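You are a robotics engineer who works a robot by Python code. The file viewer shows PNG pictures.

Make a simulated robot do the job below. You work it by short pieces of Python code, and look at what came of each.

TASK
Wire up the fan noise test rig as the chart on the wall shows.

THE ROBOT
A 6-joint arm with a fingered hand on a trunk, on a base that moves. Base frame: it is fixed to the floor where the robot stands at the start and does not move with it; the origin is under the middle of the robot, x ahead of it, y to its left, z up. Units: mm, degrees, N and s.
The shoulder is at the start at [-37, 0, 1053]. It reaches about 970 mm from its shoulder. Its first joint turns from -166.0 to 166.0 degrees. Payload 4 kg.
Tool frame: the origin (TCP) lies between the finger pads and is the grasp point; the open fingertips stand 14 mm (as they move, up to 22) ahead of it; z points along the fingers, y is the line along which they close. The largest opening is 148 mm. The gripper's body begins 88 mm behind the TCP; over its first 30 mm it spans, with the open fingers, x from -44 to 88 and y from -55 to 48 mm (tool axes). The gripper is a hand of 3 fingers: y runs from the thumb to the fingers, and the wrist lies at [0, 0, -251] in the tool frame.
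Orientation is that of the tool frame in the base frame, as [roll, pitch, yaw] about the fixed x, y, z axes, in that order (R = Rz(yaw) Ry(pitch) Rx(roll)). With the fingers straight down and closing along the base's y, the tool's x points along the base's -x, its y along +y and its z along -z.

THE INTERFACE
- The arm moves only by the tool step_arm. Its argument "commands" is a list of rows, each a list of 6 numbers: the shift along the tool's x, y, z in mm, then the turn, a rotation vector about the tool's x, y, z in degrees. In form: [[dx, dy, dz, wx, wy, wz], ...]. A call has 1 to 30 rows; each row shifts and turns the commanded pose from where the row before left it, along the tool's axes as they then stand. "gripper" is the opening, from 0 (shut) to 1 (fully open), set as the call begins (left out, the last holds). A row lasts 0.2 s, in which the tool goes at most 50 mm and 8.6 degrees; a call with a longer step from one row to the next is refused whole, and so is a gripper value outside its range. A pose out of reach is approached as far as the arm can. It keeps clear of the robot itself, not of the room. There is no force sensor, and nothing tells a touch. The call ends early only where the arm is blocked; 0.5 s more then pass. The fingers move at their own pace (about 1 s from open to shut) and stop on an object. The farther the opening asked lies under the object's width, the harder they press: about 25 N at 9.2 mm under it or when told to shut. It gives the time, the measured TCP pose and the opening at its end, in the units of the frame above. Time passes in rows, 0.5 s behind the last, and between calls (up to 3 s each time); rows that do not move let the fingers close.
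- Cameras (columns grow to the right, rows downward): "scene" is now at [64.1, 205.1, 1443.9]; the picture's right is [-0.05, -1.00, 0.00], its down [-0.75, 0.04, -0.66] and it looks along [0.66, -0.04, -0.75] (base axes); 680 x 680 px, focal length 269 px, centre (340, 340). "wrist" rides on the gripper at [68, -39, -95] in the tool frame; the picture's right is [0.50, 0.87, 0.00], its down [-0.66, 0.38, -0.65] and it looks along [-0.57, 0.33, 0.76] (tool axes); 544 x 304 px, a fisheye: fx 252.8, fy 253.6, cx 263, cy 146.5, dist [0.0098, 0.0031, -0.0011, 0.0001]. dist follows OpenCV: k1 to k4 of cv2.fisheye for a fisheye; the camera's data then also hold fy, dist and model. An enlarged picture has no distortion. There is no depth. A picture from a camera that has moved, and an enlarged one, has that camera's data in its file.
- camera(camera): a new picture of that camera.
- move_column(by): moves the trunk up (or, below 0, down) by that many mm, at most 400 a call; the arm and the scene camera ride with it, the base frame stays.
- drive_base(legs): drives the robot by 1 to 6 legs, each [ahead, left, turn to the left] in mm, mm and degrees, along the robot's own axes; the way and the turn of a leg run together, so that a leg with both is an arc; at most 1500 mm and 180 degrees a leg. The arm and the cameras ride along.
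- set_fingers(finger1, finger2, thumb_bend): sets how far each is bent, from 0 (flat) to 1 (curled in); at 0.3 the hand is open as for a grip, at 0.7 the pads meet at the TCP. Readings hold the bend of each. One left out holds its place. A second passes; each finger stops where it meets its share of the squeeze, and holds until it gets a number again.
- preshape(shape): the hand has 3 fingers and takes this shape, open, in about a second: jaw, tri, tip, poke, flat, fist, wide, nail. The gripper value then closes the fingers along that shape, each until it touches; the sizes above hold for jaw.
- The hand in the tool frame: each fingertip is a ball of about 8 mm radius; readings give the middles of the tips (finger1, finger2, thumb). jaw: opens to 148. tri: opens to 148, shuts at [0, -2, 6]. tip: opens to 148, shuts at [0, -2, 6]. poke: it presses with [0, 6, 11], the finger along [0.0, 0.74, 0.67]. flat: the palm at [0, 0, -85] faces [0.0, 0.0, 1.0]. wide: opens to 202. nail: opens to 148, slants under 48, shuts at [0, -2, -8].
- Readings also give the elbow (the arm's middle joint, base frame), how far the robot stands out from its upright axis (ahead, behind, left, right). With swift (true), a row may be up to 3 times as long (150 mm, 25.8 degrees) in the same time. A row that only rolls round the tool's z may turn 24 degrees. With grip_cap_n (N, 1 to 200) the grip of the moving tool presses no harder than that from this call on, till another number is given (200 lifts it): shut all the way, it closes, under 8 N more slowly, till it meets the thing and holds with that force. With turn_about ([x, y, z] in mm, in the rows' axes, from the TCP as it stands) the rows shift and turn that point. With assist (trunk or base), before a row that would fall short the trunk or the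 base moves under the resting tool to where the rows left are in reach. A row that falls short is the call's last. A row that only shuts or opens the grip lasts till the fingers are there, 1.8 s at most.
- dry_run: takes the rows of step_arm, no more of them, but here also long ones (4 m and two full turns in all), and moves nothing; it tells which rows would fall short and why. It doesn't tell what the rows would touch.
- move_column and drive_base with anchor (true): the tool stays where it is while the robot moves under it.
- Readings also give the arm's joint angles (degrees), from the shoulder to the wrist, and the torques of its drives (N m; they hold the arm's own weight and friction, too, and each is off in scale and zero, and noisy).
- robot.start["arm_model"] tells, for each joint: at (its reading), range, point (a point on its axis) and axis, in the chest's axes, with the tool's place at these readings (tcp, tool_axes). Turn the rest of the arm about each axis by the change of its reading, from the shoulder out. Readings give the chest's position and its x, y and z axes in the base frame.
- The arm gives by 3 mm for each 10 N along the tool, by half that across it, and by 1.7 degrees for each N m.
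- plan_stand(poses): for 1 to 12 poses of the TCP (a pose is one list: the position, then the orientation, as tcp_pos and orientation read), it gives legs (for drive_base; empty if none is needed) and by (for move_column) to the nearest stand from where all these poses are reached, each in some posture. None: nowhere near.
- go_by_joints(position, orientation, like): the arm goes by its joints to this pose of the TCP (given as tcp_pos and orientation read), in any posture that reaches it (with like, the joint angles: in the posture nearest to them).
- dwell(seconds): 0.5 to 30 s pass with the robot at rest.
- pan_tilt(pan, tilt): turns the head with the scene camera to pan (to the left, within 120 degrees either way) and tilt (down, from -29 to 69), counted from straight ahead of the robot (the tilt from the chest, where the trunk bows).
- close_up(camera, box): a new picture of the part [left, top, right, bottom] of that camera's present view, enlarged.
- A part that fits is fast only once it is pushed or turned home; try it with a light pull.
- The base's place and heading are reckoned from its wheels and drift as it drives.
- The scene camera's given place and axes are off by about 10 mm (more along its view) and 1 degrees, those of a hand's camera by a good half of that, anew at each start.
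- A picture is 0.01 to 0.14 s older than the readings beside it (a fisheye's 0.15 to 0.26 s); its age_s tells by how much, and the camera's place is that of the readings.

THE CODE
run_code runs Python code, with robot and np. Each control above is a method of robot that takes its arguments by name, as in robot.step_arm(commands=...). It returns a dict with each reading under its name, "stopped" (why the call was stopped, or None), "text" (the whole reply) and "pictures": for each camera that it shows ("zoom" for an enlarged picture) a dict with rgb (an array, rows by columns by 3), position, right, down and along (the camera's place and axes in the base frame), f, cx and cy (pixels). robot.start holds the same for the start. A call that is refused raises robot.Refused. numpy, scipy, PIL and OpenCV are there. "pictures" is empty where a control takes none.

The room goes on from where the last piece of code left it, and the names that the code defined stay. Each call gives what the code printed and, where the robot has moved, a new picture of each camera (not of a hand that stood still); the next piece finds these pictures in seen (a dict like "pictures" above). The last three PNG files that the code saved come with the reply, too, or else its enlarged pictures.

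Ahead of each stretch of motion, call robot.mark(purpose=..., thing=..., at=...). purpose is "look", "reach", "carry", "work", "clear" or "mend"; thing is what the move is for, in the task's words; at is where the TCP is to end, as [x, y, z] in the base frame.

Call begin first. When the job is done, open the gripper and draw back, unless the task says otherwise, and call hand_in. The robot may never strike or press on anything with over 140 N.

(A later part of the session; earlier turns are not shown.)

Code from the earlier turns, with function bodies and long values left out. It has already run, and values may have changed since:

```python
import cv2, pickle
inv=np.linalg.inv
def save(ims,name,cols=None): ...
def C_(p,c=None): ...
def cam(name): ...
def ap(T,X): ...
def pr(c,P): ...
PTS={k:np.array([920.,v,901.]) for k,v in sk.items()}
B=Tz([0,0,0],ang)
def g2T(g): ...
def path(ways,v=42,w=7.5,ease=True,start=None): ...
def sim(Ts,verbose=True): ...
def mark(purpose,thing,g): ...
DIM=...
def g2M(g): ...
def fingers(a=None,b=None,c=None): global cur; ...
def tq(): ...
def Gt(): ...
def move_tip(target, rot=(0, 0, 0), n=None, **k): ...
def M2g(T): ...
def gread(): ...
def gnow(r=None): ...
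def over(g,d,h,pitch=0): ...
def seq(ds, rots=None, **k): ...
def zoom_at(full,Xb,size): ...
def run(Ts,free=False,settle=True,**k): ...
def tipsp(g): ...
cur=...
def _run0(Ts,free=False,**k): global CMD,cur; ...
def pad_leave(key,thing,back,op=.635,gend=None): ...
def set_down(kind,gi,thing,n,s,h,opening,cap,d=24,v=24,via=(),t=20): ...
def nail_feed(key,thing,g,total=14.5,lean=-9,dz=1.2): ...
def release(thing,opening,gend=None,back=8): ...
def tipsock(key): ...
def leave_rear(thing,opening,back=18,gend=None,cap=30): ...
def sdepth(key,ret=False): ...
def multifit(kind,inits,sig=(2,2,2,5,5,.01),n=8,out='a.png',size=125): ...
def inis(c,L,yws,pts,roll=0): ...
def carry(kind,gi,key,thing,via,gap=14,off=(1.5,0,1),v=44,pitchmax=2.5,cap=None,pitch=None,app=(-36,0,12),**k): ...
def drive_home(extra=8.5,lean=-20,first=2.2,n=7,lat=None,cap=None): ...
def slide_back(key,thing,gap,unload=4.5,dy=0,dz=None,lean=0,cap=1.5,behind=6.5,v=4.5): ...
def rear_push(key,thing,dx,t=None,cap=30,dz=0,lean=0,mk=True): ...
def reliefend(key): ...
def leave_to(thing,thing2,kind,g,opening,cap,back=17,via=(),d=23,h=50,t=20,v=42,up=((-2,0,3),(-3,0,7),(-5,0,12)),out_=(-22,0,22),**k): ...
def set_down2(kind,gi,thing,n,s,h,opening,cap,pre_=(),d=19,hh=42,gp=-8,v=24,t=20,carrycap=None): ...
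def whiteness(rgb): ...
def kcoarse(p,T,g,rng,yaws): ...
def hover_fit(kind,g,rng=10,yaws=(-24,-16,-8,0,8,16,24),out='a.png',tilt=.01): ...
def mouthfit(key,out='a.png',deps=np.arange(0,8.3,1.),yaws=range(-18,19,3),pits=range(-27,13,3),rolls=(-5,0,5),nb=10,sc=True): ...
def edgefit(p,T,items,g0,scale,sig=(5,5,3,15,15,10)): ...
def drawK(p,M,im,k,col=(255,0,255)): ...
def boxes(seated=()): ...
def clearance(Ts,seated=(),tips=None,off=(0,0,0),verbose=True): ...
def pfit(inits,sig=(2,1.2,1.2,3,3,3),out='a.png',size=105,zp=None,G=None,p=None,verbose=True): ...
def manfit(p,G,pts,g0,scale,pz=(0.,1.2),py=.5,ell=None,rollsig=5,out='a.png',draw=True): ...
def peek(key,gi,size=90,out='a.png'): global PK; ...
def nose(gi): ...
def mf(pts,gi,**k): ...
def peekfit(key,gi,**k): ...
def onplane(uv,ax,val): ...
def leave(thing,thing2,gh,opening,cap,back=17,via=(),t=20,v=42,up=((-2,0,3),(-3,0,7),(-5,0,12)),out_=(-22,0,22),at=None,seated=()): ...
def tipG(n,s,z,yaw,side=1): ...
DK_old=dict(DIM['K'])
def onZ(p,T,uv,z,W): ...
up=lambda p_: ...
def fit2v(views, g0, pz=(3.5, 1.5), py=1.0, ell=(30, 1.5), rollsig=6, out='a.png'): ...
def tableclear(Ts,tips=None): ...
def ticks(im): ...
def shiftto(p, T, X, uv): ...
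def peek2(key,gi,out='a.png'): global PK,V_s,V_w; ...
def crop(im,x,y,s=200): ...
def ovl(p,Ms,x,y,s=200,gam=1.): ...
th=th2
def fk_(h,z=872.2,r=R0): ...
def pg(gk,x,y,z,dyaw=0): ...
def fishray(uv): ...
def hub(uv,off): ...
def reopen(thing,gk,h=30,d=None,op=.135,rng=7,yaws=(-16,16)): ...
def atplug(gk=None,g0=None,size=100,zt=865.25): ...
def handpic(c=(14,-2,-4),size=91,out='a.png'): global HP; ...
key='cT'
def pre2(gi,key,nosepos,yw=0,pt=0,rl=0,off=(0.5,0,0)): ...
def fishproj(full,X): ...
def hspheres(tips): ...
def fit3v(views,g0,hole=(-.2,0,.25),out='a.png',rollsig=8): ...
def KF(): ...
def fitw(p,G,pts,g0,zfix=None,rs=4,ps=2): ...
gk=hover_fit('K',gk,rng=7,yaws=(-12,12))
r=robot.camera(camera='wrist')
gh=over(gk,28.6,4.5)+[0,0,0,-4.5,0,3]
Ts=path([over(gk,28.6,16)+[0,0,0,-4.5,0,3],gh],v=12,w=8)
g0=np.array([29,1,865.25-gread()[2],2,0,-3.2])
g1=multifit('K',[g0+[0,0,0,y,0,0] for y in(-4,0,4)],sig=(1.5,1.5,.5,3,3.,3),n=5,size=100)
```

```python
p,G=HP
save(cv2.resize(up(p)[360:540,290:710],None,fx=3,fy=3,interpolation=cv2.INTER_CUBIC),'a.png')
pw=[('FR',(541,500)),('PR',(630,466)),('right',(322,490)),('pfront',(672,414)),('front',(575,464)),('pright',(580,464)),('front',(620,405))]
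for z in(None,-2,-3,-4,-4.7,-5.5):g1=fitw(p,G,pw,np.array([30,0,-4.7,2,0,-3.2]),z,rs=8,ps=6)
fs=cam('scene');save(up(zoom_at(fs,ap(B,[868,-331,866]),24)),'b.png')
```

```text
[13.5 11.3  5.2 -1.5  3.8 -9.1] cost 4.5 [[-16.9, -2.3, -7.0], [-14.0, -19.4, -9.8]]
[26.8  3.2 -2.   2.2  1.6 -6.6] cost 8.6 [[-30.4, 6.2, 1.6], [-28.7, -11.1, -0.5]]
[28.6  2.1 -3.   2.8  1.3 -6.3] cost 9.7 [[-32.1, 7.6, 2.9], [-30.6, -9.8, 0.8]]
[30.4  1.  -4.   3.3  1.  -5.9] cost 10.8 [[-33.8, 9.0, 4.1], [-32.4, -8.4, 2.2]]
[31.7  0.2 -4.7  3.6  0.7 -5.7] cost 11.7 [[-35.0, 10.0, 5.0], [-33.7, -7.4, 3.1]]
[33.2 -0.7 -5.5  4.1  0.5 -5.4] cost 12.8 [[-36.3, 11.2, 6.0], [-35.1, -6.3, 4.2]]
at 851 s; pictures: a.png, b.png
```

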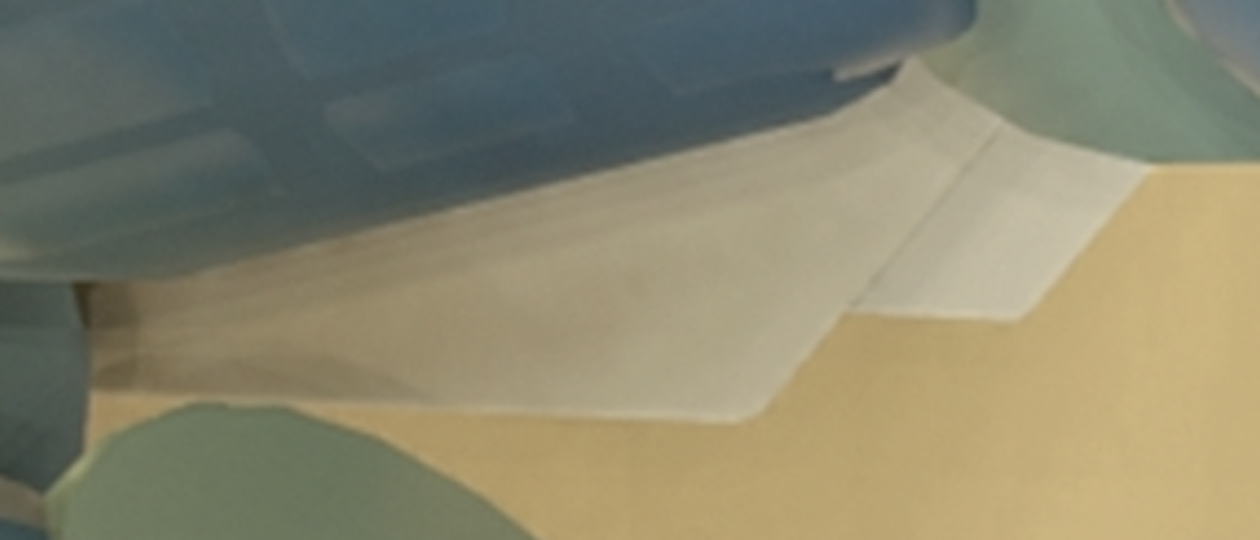

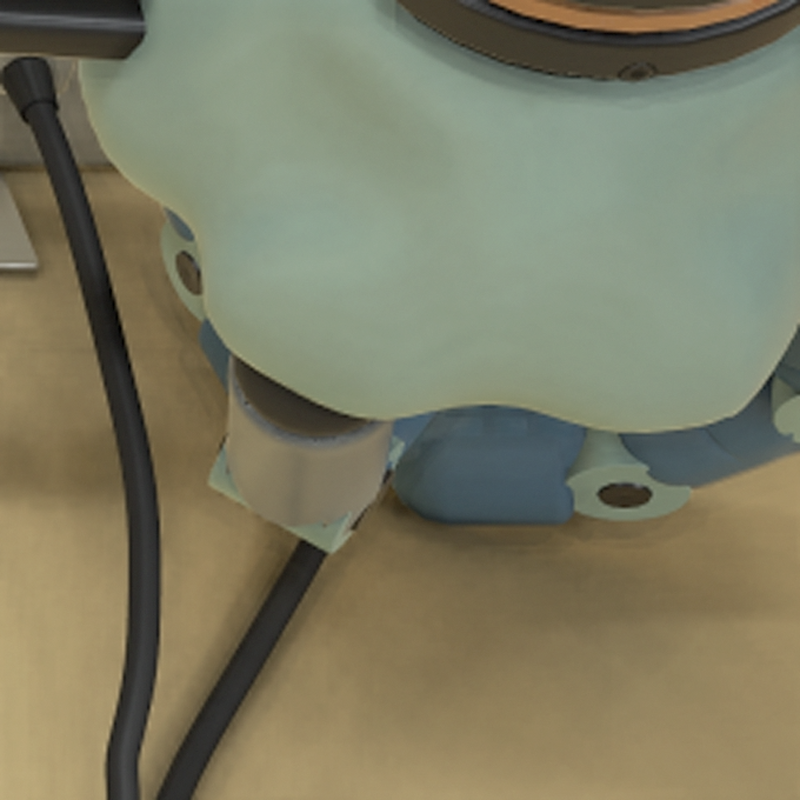

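```python
mark('carry',th,pre2([29,1,-3,2,0,-3],key,[-7,0,0]))
seq([[0,0,2.5],[0,-.5,4.5],[0,-1.5,6]],grip_cap_n=20);tq();print(ap(inv(Gt()),np.array(cur['fingertips'])).round(1).tolist());handpic((14,-2,-4),91,'b.png')
```

```text
t 852.3 G [ 862.4 -327.5  882.7  -42.1    0.     3. ] read-cmd [ 0.2  0.2  1.  -0.1 -0.2  0.3] q [  7  23  88 -12  40  44] tips [[8.4, 2.3, -11.1], [-9.0, 4.5, -10.1], [-0.1, 28.1, -38.8]] [0.75, 0.74, 1.0]
tq [  0.3  -19.2   -7.39  -0.14  -0.29   0.07]
[[-3.9, 8.4, -0.2], [-1.4, -9.0, -0.4], [10.9, -0.1, 34.6]]
at 852 s; pictures: scene, wrist, b.png
```

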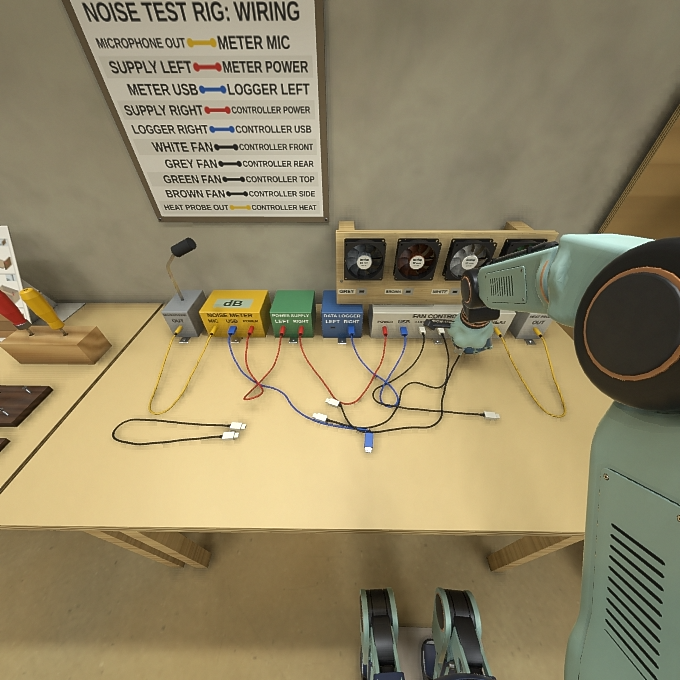

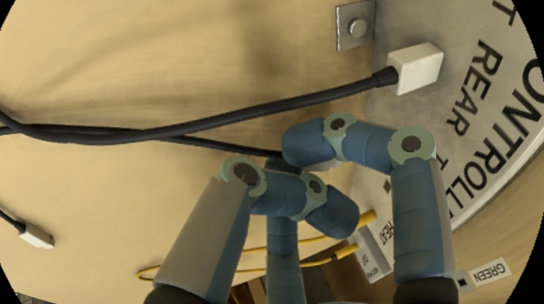

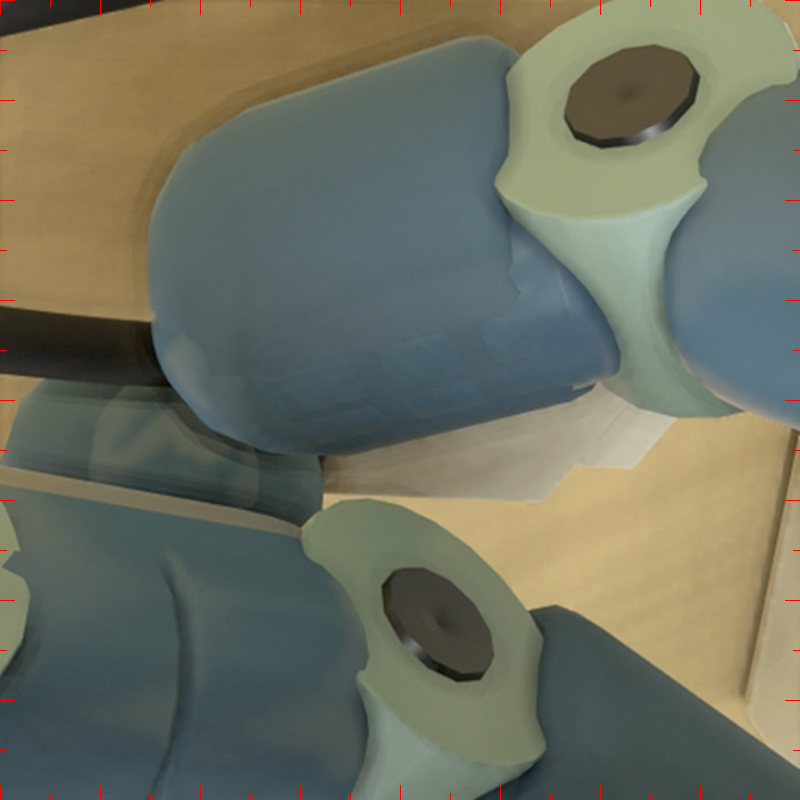

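```python
DIM['K']=DK_old;gi=np.array([27.5,2.5,-2.3,2.5,1.2,-5.])
gp=pre2(gi,key,[-9,0,0]);print(gp)
Ts=path([[864,-329,890,-25,0,4],[869,-329,899,-10,-1,5],gp],v=16,w=7);ok=sim(Ts)[0];c=clearance(Ts,('cR',))
if ok:run(Ts);peek2(key,gi)
```

```text
[ 874.77 -328.32  903.49   -2.6    -0.98    5.05]
sim ok True n 7 end [ 14.  22.  86.  18.  42. -22.   0.] min [  7.  21.  86. -12.  37. -22.   0.] max [14. 23. 90. 18. 42. 44.  0.] min|J6| 37.0 maxstep [ 1.  1.  2.  6.  2. 12.]
{'ctrl': (9.0, 0, 9), 'cR': (9.4, 1, 6), 'cRr': (11.7, 2, 6)}
t 854.3 G [ 874.8 -328.3  903.5   -2.6   -1.     5. ] read-cmd [-0.6 -0.5  1.6 -0.2 -0.3  0.1] q [ 14  22  86  18  41 -22] tips [[8.4, 2.3, -11.1], [-9.0, 4.5, -10.1], [-0.1, 28.1, -38.8]] [0.75, 0.74, 1.0]
nose [-8.97 -0.69  0.54] ypr [-0.2 -0.3 -0.1] G [-44.7  -2.    1.9] tips [[-48.2, 6.6, 2.3], [-46.6, -10.8, 0.7]]
at 854 s; pictures: scene, wrist, a.png, b.png
```

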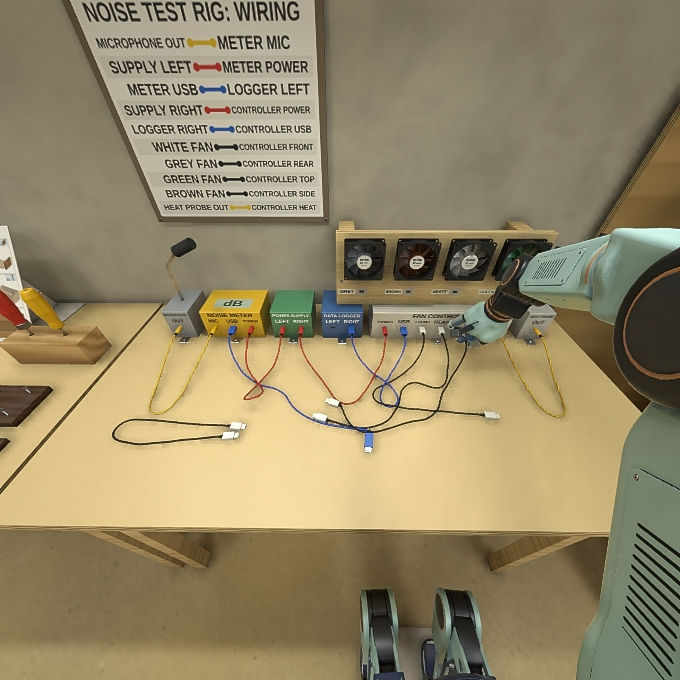

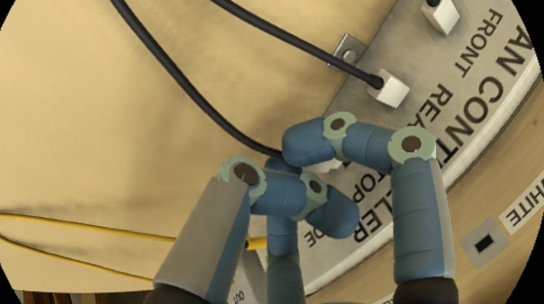

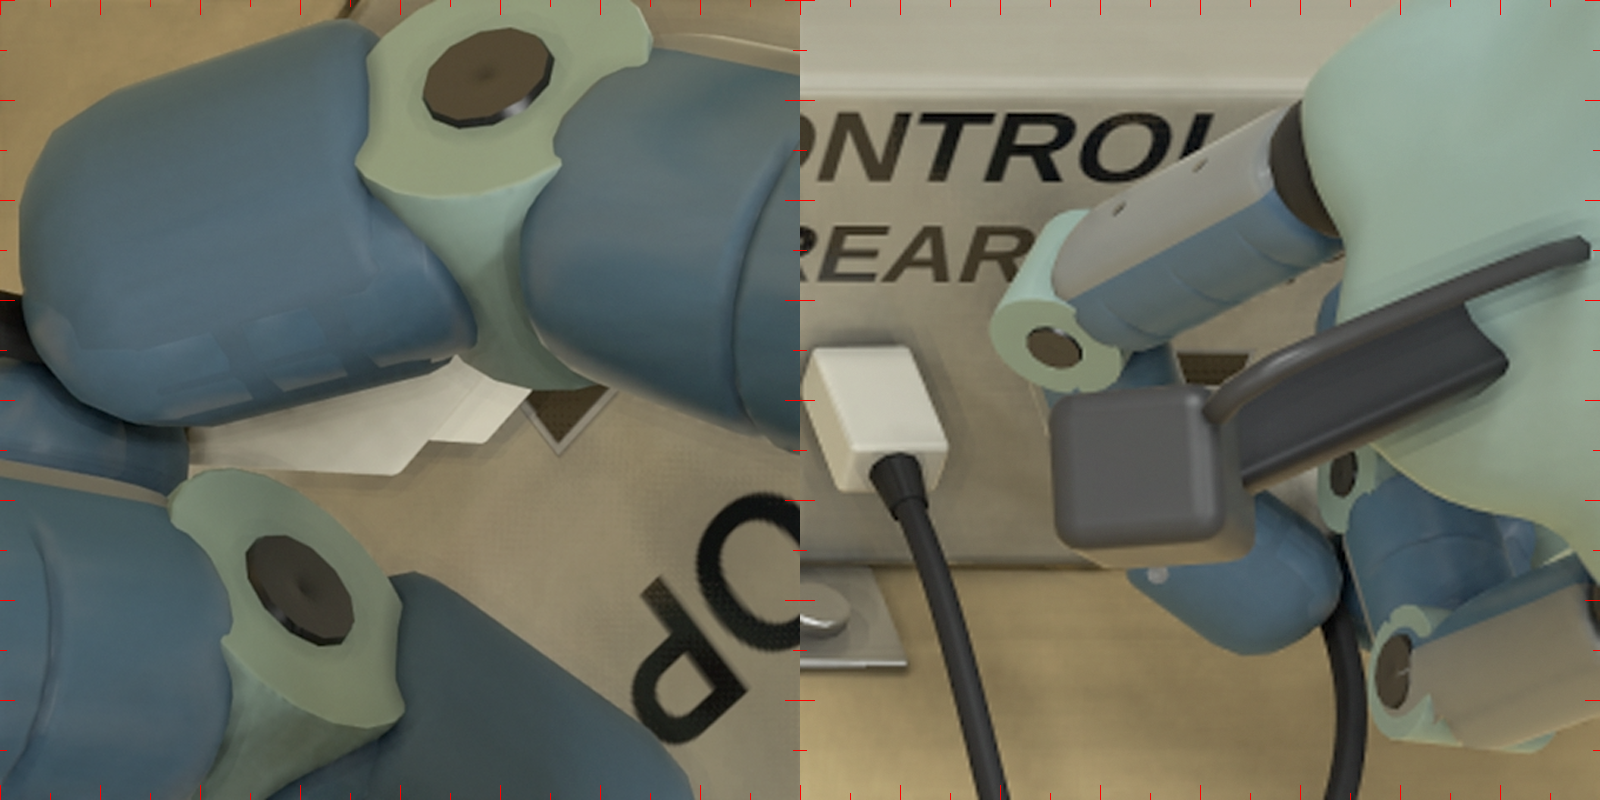

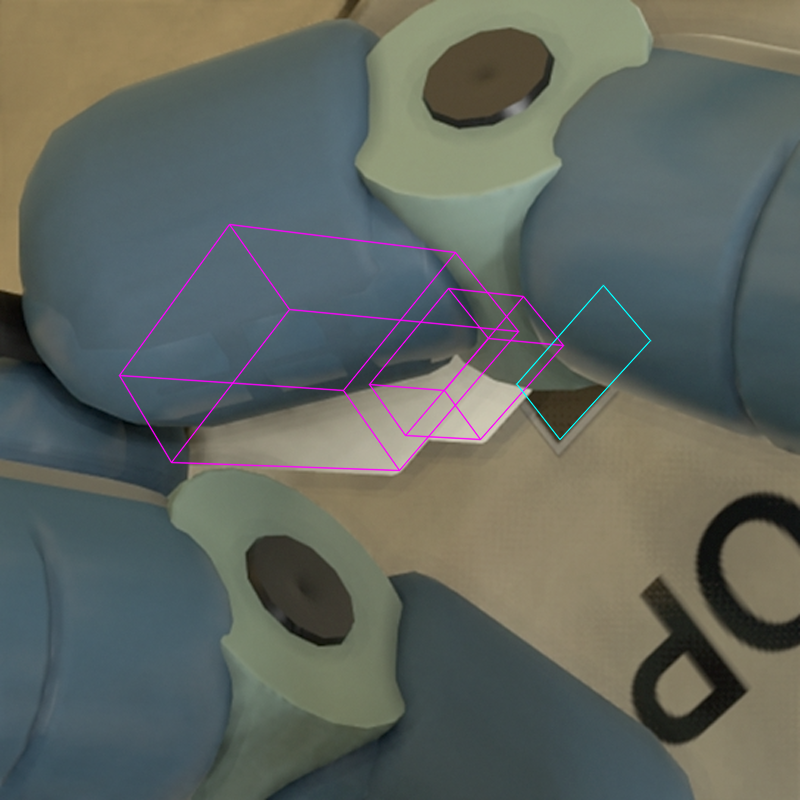

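```python
q=PK['q'];p=PK['p'];im=up(q);k=800/q['rgb'].shape[0];Bq=shiftto(q,B,PTS[key],(404,367.8))
im2=drawK(q,Bq@PK['GB']@g2M(gi),im.copy(),k);c=C_(q)
for X in([-29.3,0,0],[-29.3,2.5,0],[-29.3,-2.5,0]):
    u=pr(c,ap(Bq@PK['GB']@g2M(gi),X))*k;cv2.circle(im2,tuple(u.astype(int)),1,(0,255,0),-1);print(u)
for X in ap(inv(Gt()),np.array(cur['fingertips']))[:2]:
    u=pr(c,ap(Bq@PK['GB'],X))*k;cv2.circle(im2,tuple(u.astype(int)),1,(255,255,0),-1);print(u)
save([cv2.resize((255*(x[430:680,430:620]/255.)**.6).astype('u1'),None,fx=4,fy=4,interpolation=cv2.INTER_CUBIC) for x in (im,im2)],'a.png')
save(cv2.resize(up(p)[340:500,160:640],None,fx=3,fy=3,interpolation=cv2.INTER_CUBIC),'b.png')
```

```text
shift [1.06 0.38]
[516.69 581.87]
[498.33 581.77]
[535.05 581.96]
[473.24 579.4 ]
[593.57 581.01]
at 854 s; pictures: a.png, b.png
```

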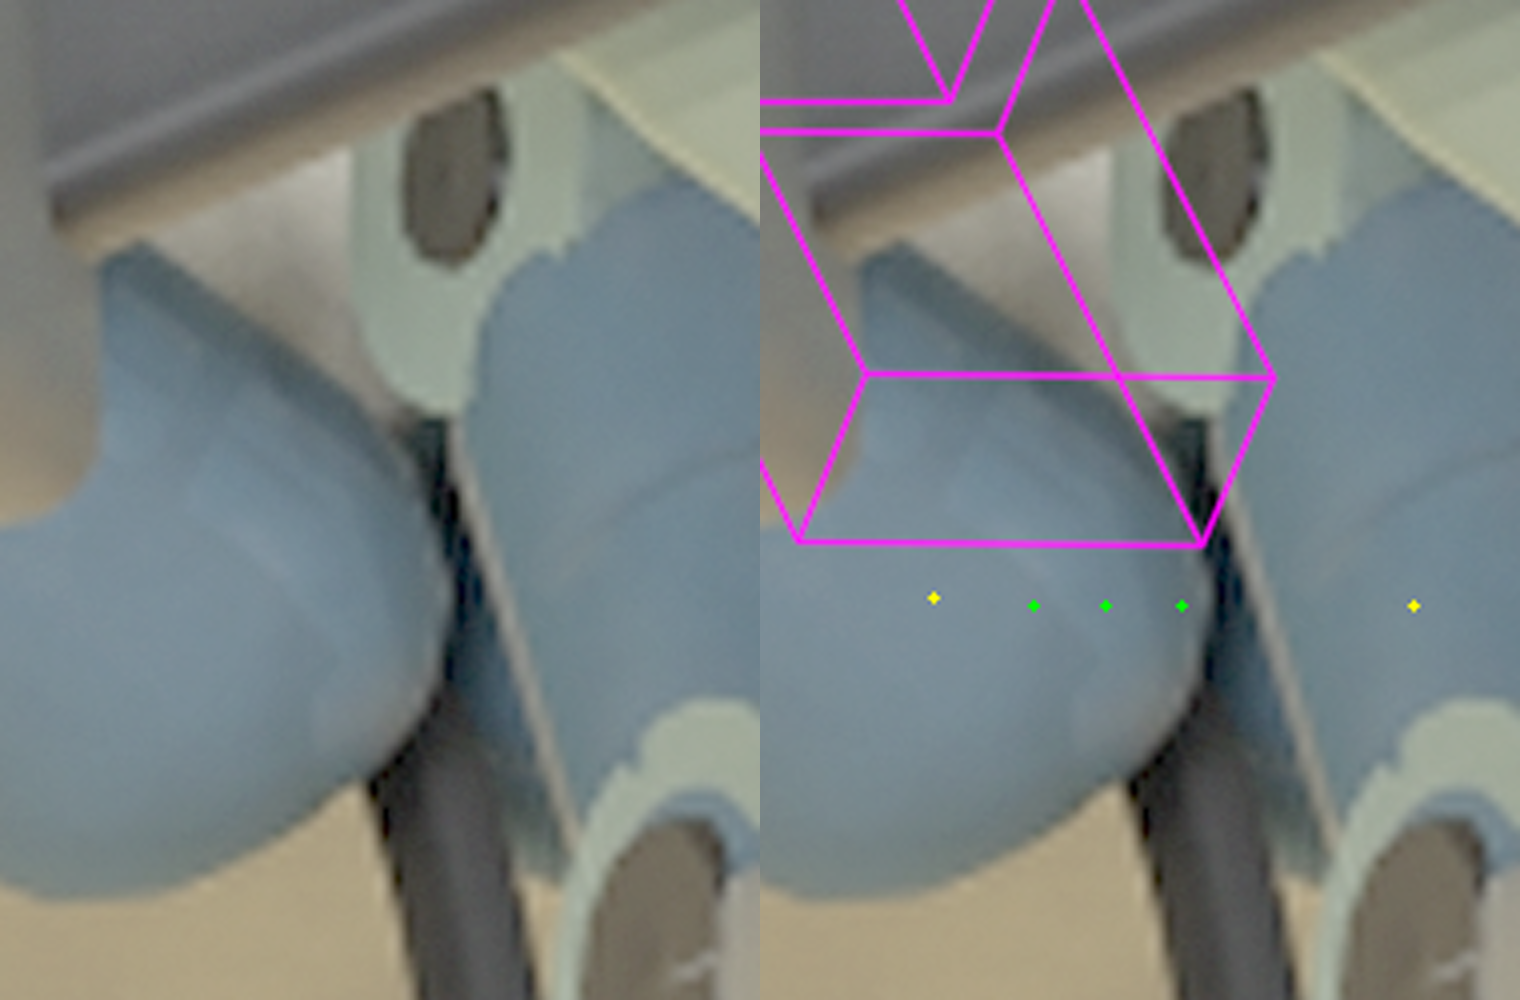

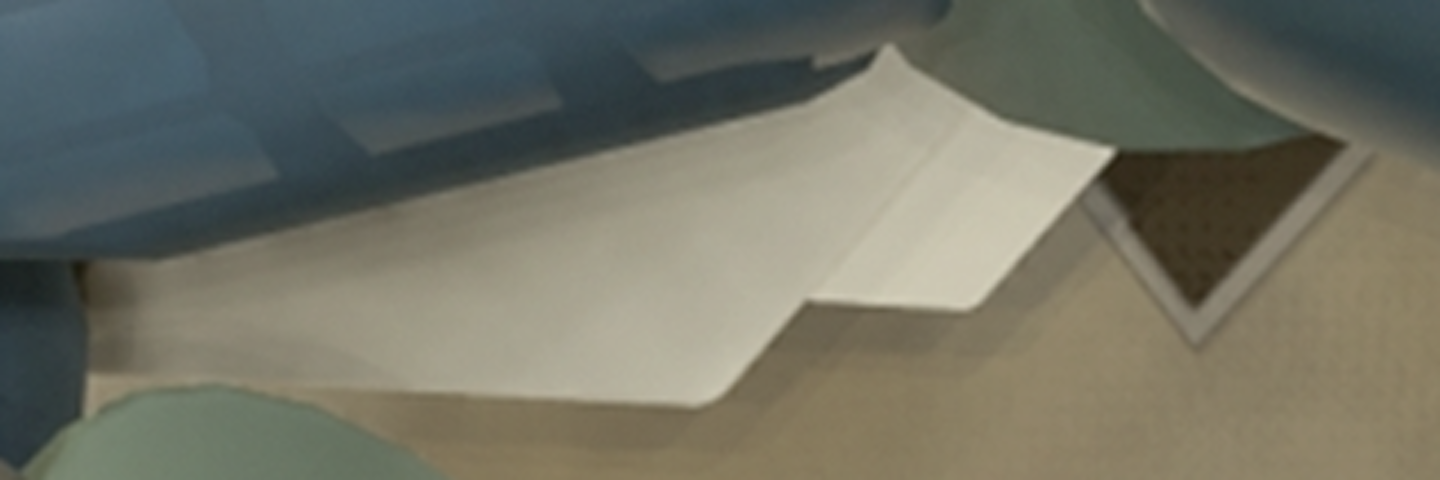

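```python
_KF2=KF
def KF():
    F=_KF2();F.update(axis=([-29.3,0,0],[-38,0,0]));return F
F=KF()
pw=[('FR',(396,476)),('PR',(484.7,443.7)),('right',(193.3,464.3)),('pfront',(532,390.7)),('front',(429.3,439.7)),('front',(481.7,380)),('pright',(431.7,440))]
ps=[('axis',(538,630))]
for ell in((30,1.5),(32,2.5)):
    g3_=fit2v([(p,PK['G'],pw,.05,2.),(q,Bq@PK['GB'],ps,.4,4.)],gi,(2.5,1.5),.8,ell,10);nose(g3_)
print('hole corner',onplane((558.7,443.3),0,0))
```

```text
g [27.5  2.4 -1.9  3.8 -0.1 -3.1] sd [0.9 0.5 0.5 0.7 0.6 1. ] nose sd [0.86 0.54 0.49] shift [ 0.   0.  -0.4  0.2] res 1.8 [[-30.8, 8.0, 2.2], [-29.6, -9.5, 1.0]]
nose [-9.02 -0.66  1.12] ypr [ 1.  -1.8  1.7] G [-44.7  -2.    1.9] tips [[-48.2, 6.6, 2.3], [-46.6, -10.8, 0.7]]
g [27.8  2.2 -2.1  3.8 -0.1 -3.1] sd [1.  0.6 0.5 0.7 0.6 1. ] nose sd [0.95 0.6  0.54] shift [-0.   0.  -0.4  0.2] res 1.8 [[-31.2, 8.2, 2.4], [-29.9, -9.3, 1.2]]
nose [-8.69 -0.86  0.92] ypr [ 1.  -1.7  1.7] G [-44.7  -2.    1.9] tips [[-48.2, 6.6, 2.3], [-46.6, -10.8, 0.7]]
hole corner [ 0.   -5.62  3.08]
at 854 s; pictures: a.png
```

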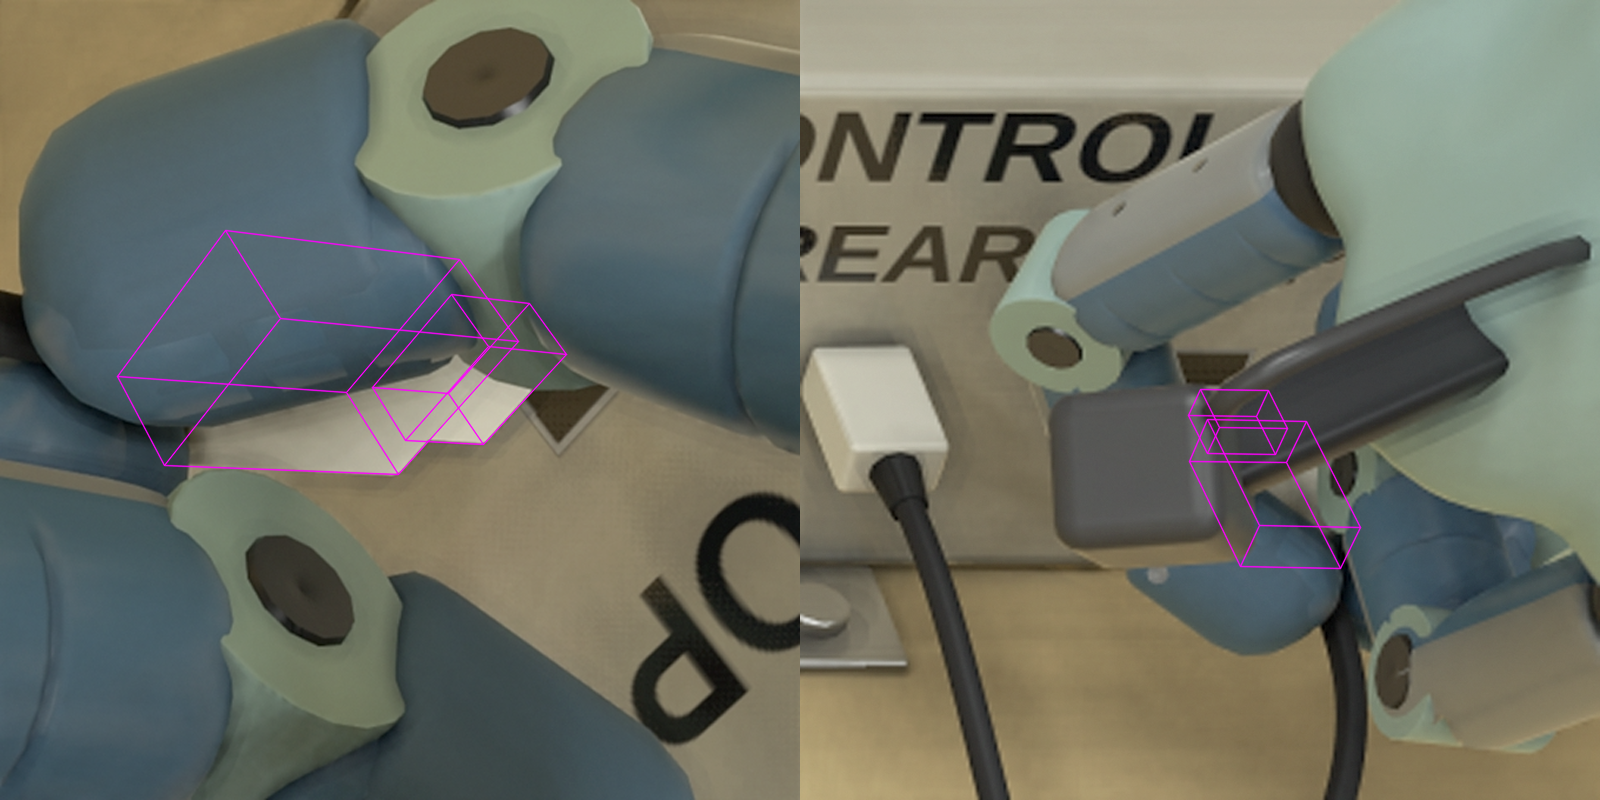

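```python
gi=g3_;mark('work',th,gnow()+[22,0,0,0,0,0])
move_tip([-1.6,0.0,0.2],(-1.2,1.2,-.8),n=3);peek2(key,gi)
```

```text
move [7.11 1.39 0.05]
t 855.4 G [ 881.9 -326.9  903.5   -3.4    0.2    3.8] read-cmd [-0.5 -0.5 -0.4  0.2 -0.3  0.3] q [ 13  24  84  14  43 -18] tips [[8.4, 2.3, -11.1], [-9.0, 4.5, -10.1], [-0.1, 28.1, -38.8]] [0.75, 0.74, 1.0]
nose [-1.31 -0.17 -0.15] ypr [ 0.4 -0.4  0.8] G [-37.3  -0.9   1.7] tips [[-40.7, 7.7, 2.0], [-39.3, -9.8, 0.7]]
at 855 s; pictures: scene, wrist, a.png, b.png
```

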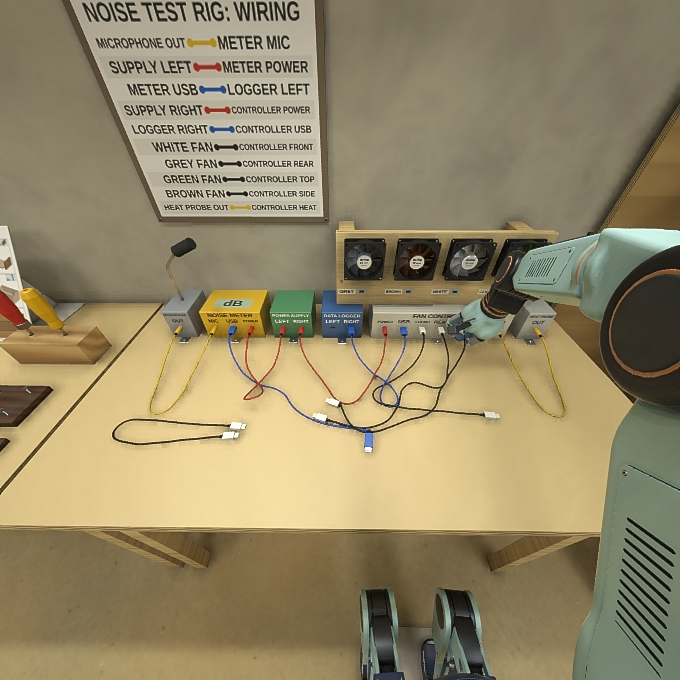

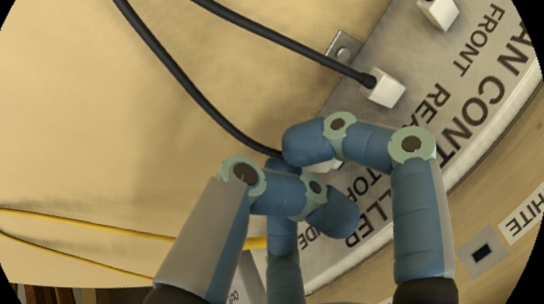

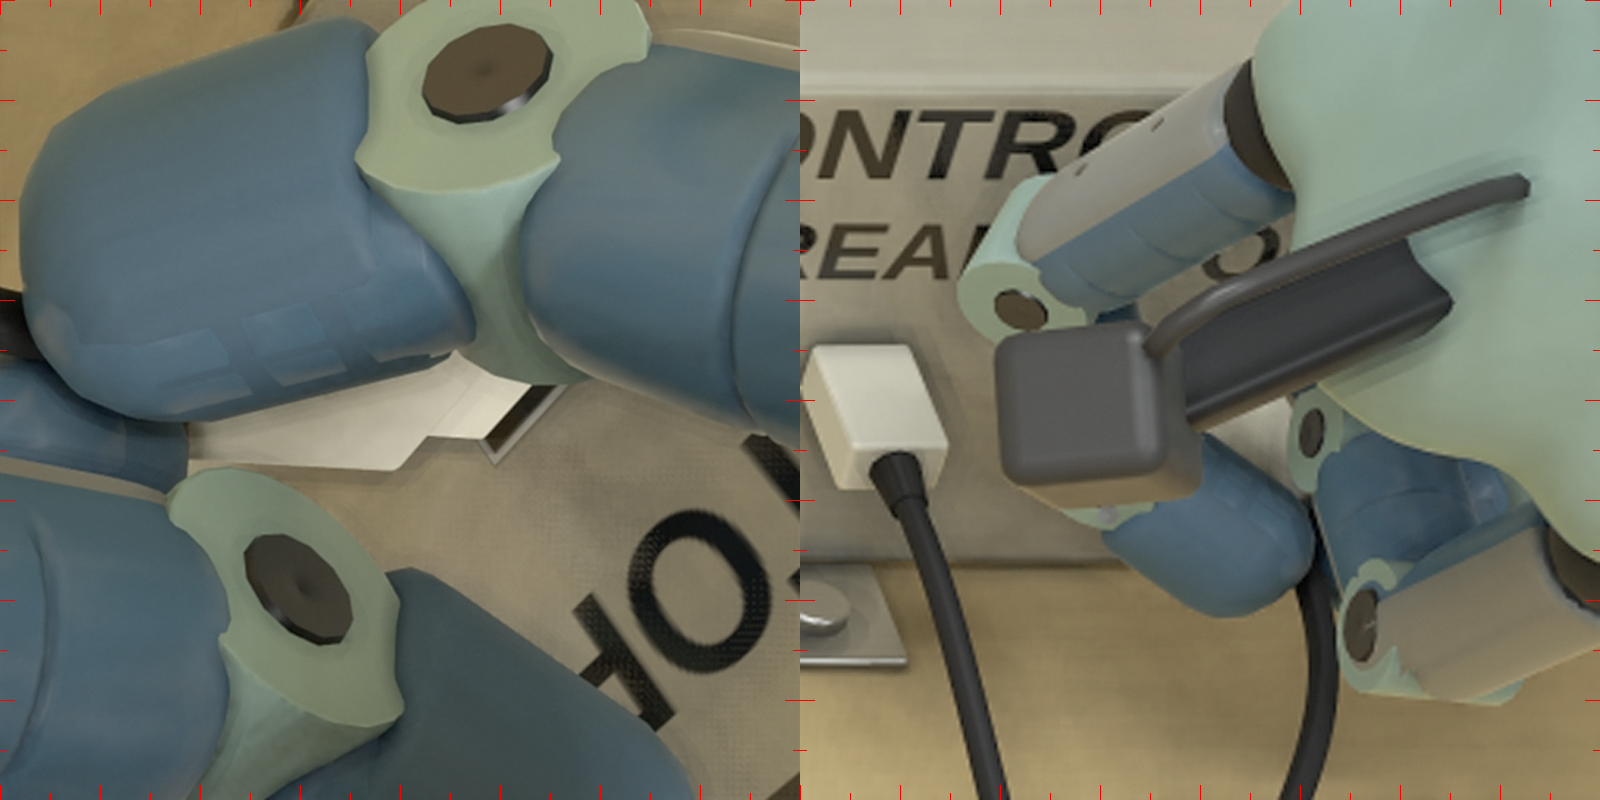

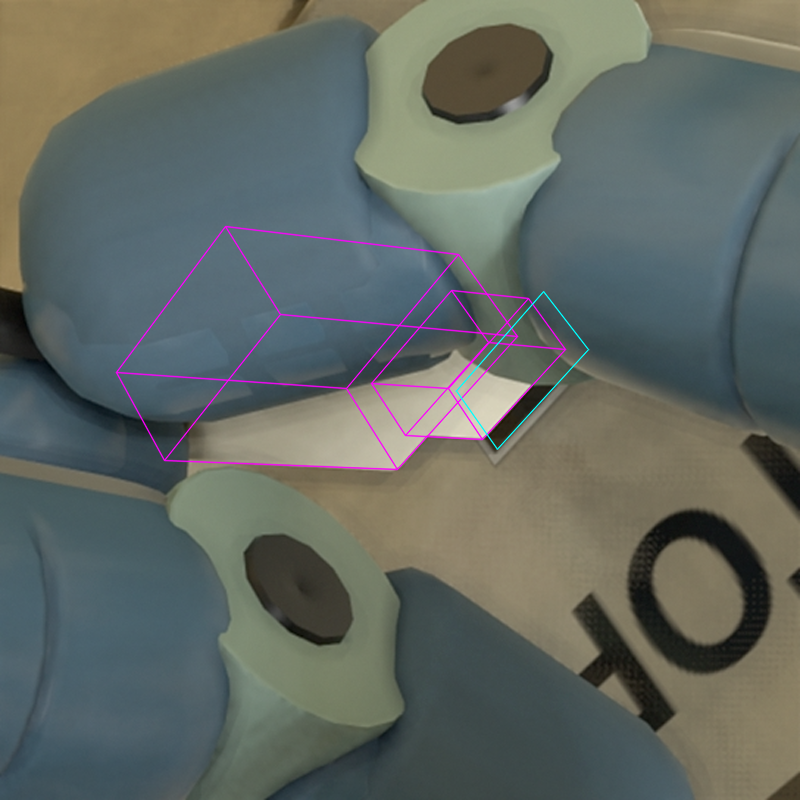

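```python
seq([[1.3,0,0],[1.3,0,0],[1.6,0,0],[1.8,0,-.2]],grip_cap_n=24);tq();peek2(key,gi)
```

```text
t 856.7 G [ 887.9 -326.9  903.3   -3.4    0.2    3.8] read-cmd [-0.8  0.7  1.3  0.1 -0.2  0.3] q [ 13  24  82  14  44 -18] tips [[9.0, 0.0, -11.5], [-8.8, 2.8, -10.4], [-0.2, 28.9, -39.8]] [0.76, 0.74, 1.0]
tq [  0.28 -20.74  -8.41   0.43  -1.01   0.03]
nose [3.25 0.41 0.61] ypr [ 0.4 -0.3  0.8] G [-32.7  -0.3   2.5] tips [[-38.3, 9.0, 2.5], [-36.4, -8.9, 1.2]]
at 857 s; pictures: scene, wrist, a.png, b.png
```

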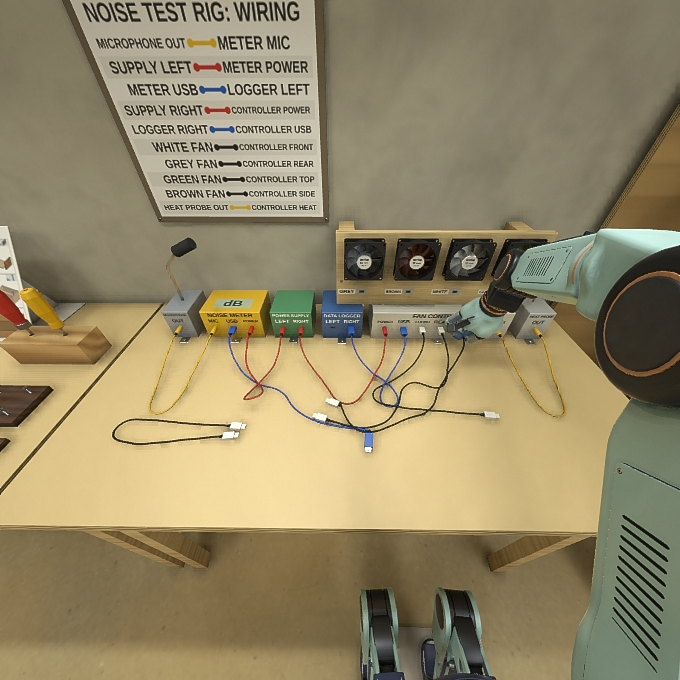

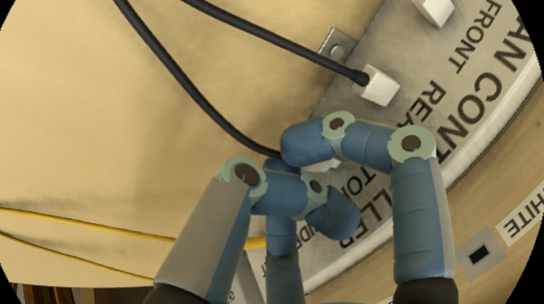

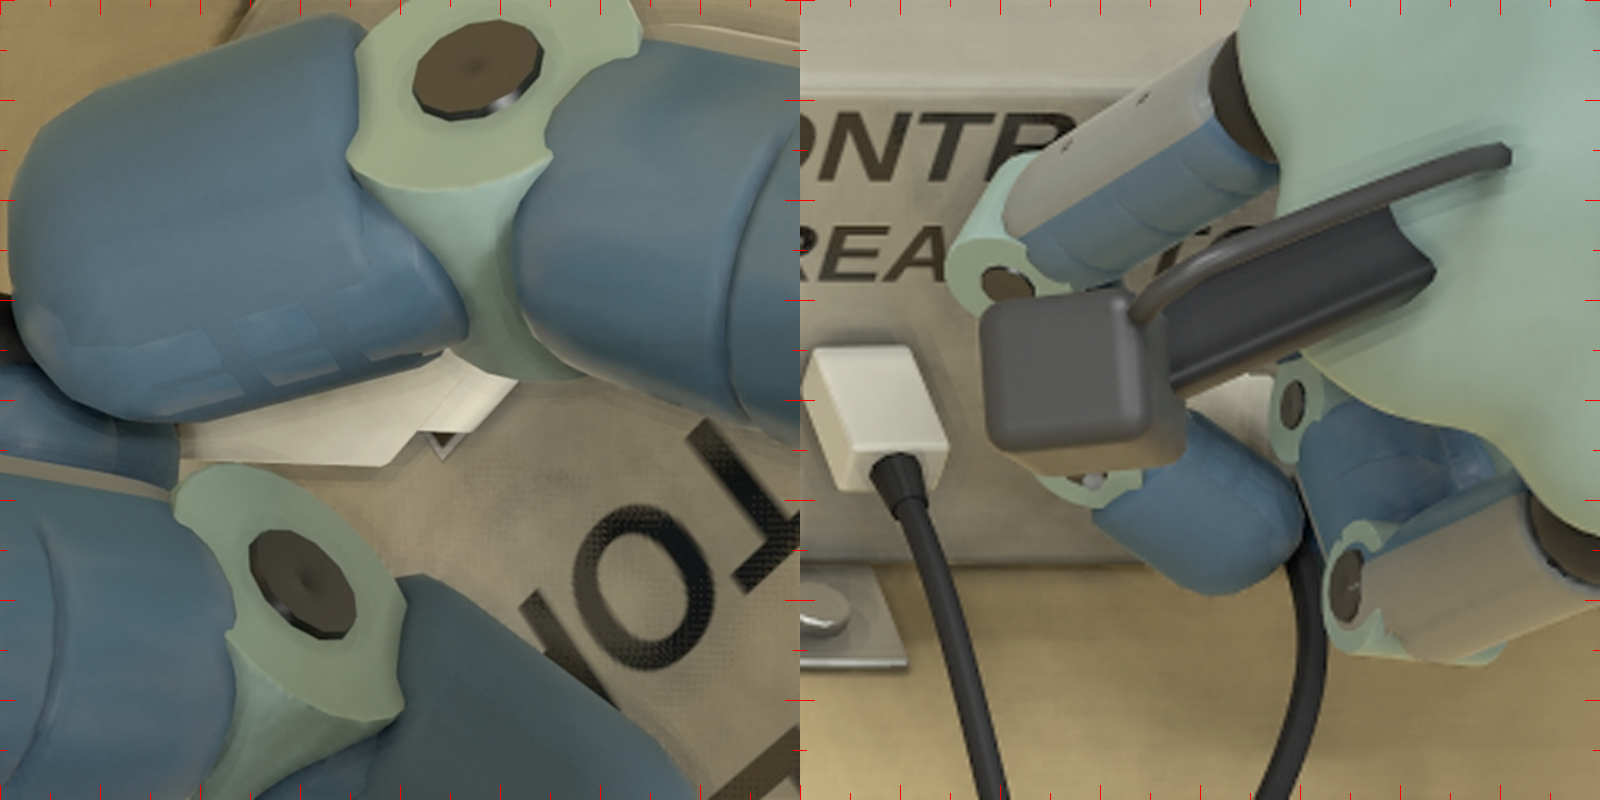

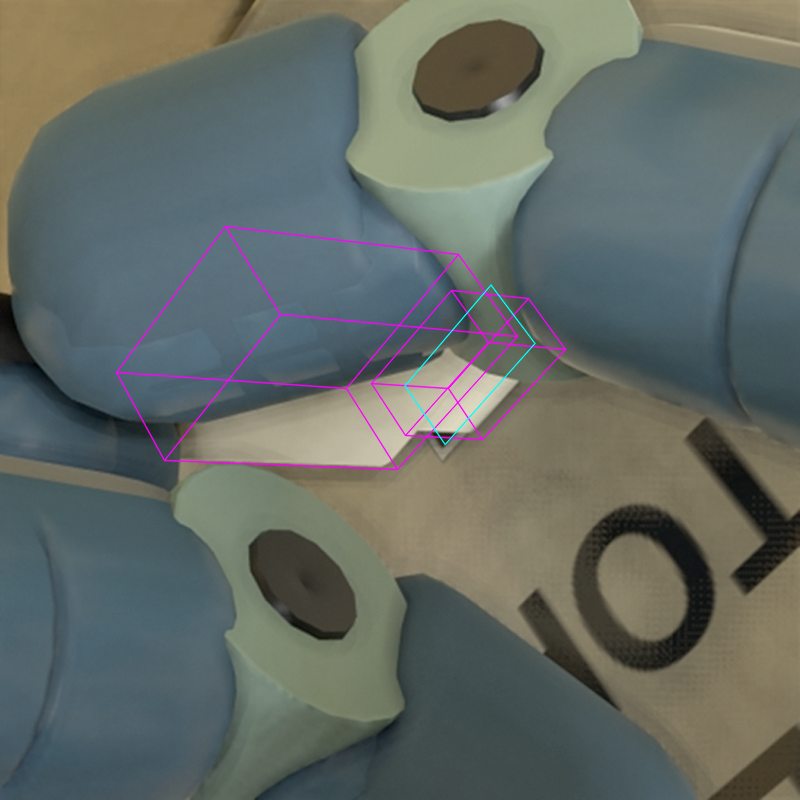

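```python
p=PK['p'];save(cv2.resize(up(p)[360:490,360:550],None,fx=6,fy=6,interpolation=cv2.INTER_CUBIC),'a.png')
print('PR',onplane((470,432),0,0),'front edge',onplane((518,381),0,0),'hole',onplane((443.5,448),0,0))
```

```text
PR [ 0.   -3.03  3.78] front edge [0.   2.54 3.92] hole [ 0.   -5.62  3.04]
at 857 s; pictures: a.png
```

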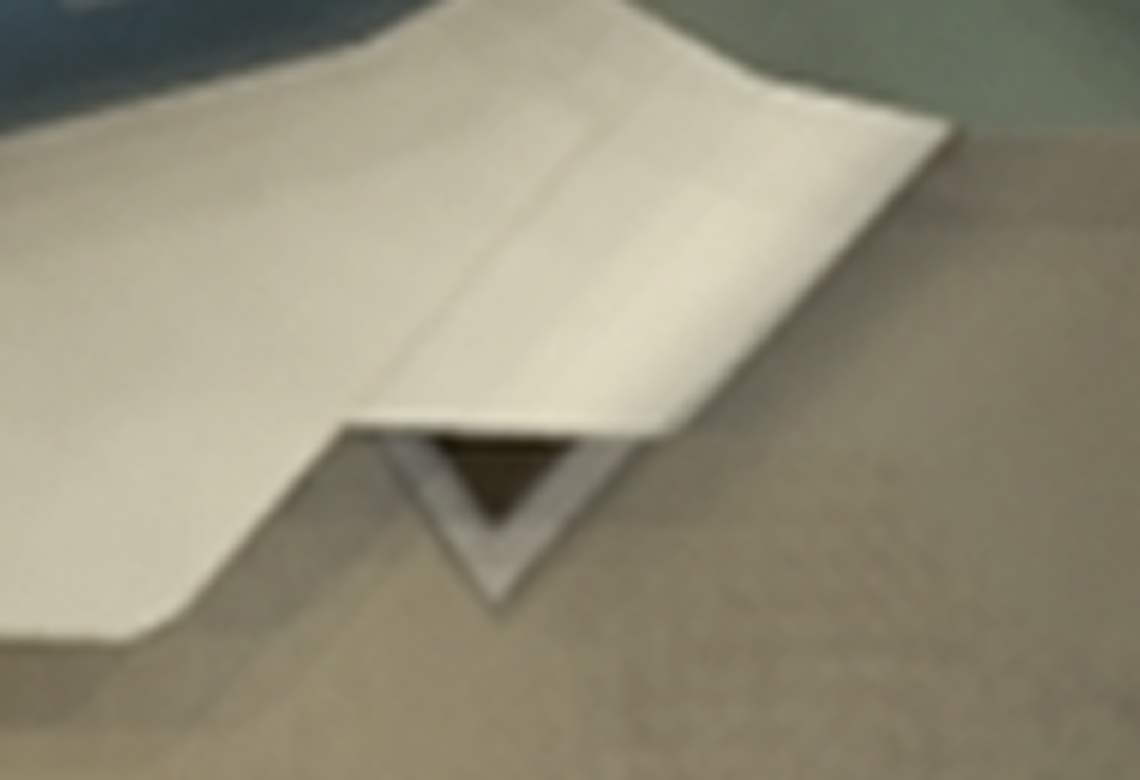

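```python
seq([[-2,-.5,-.3],[0,-1.6,-.9],[1,0,0],[1.3,0,0]]);tq();peek2(key,gi)
```

```text
t 858.0 G [ 888.2 -329.   902.1   -3.4    0.2    3.8] read-cmd [-1.3 -0.3 -0.4  0.1 -0.4  0.2] q [ 13  24  82  14  43 -18] tips [[9.0, 0.0, -11.5], [-8.4, 3.8, -10.4], [-0.2, 28.9, -39.8]] [0.76, 0.74, 1.0]
tq [  0.36 -20.03  -8.54   0.23  -0.78   0.1 ]
nose [ 3.39 -1.72 -0.75] ypr [ 0.4 -0.4  0.8] G [-32.6  -2.5   1.1] tips [[-38.2, 6.9, 1.1], [-35.3, -10.7, 0.1]]
at 858 s; pictures: scene, wrist, a.png, b.png
```

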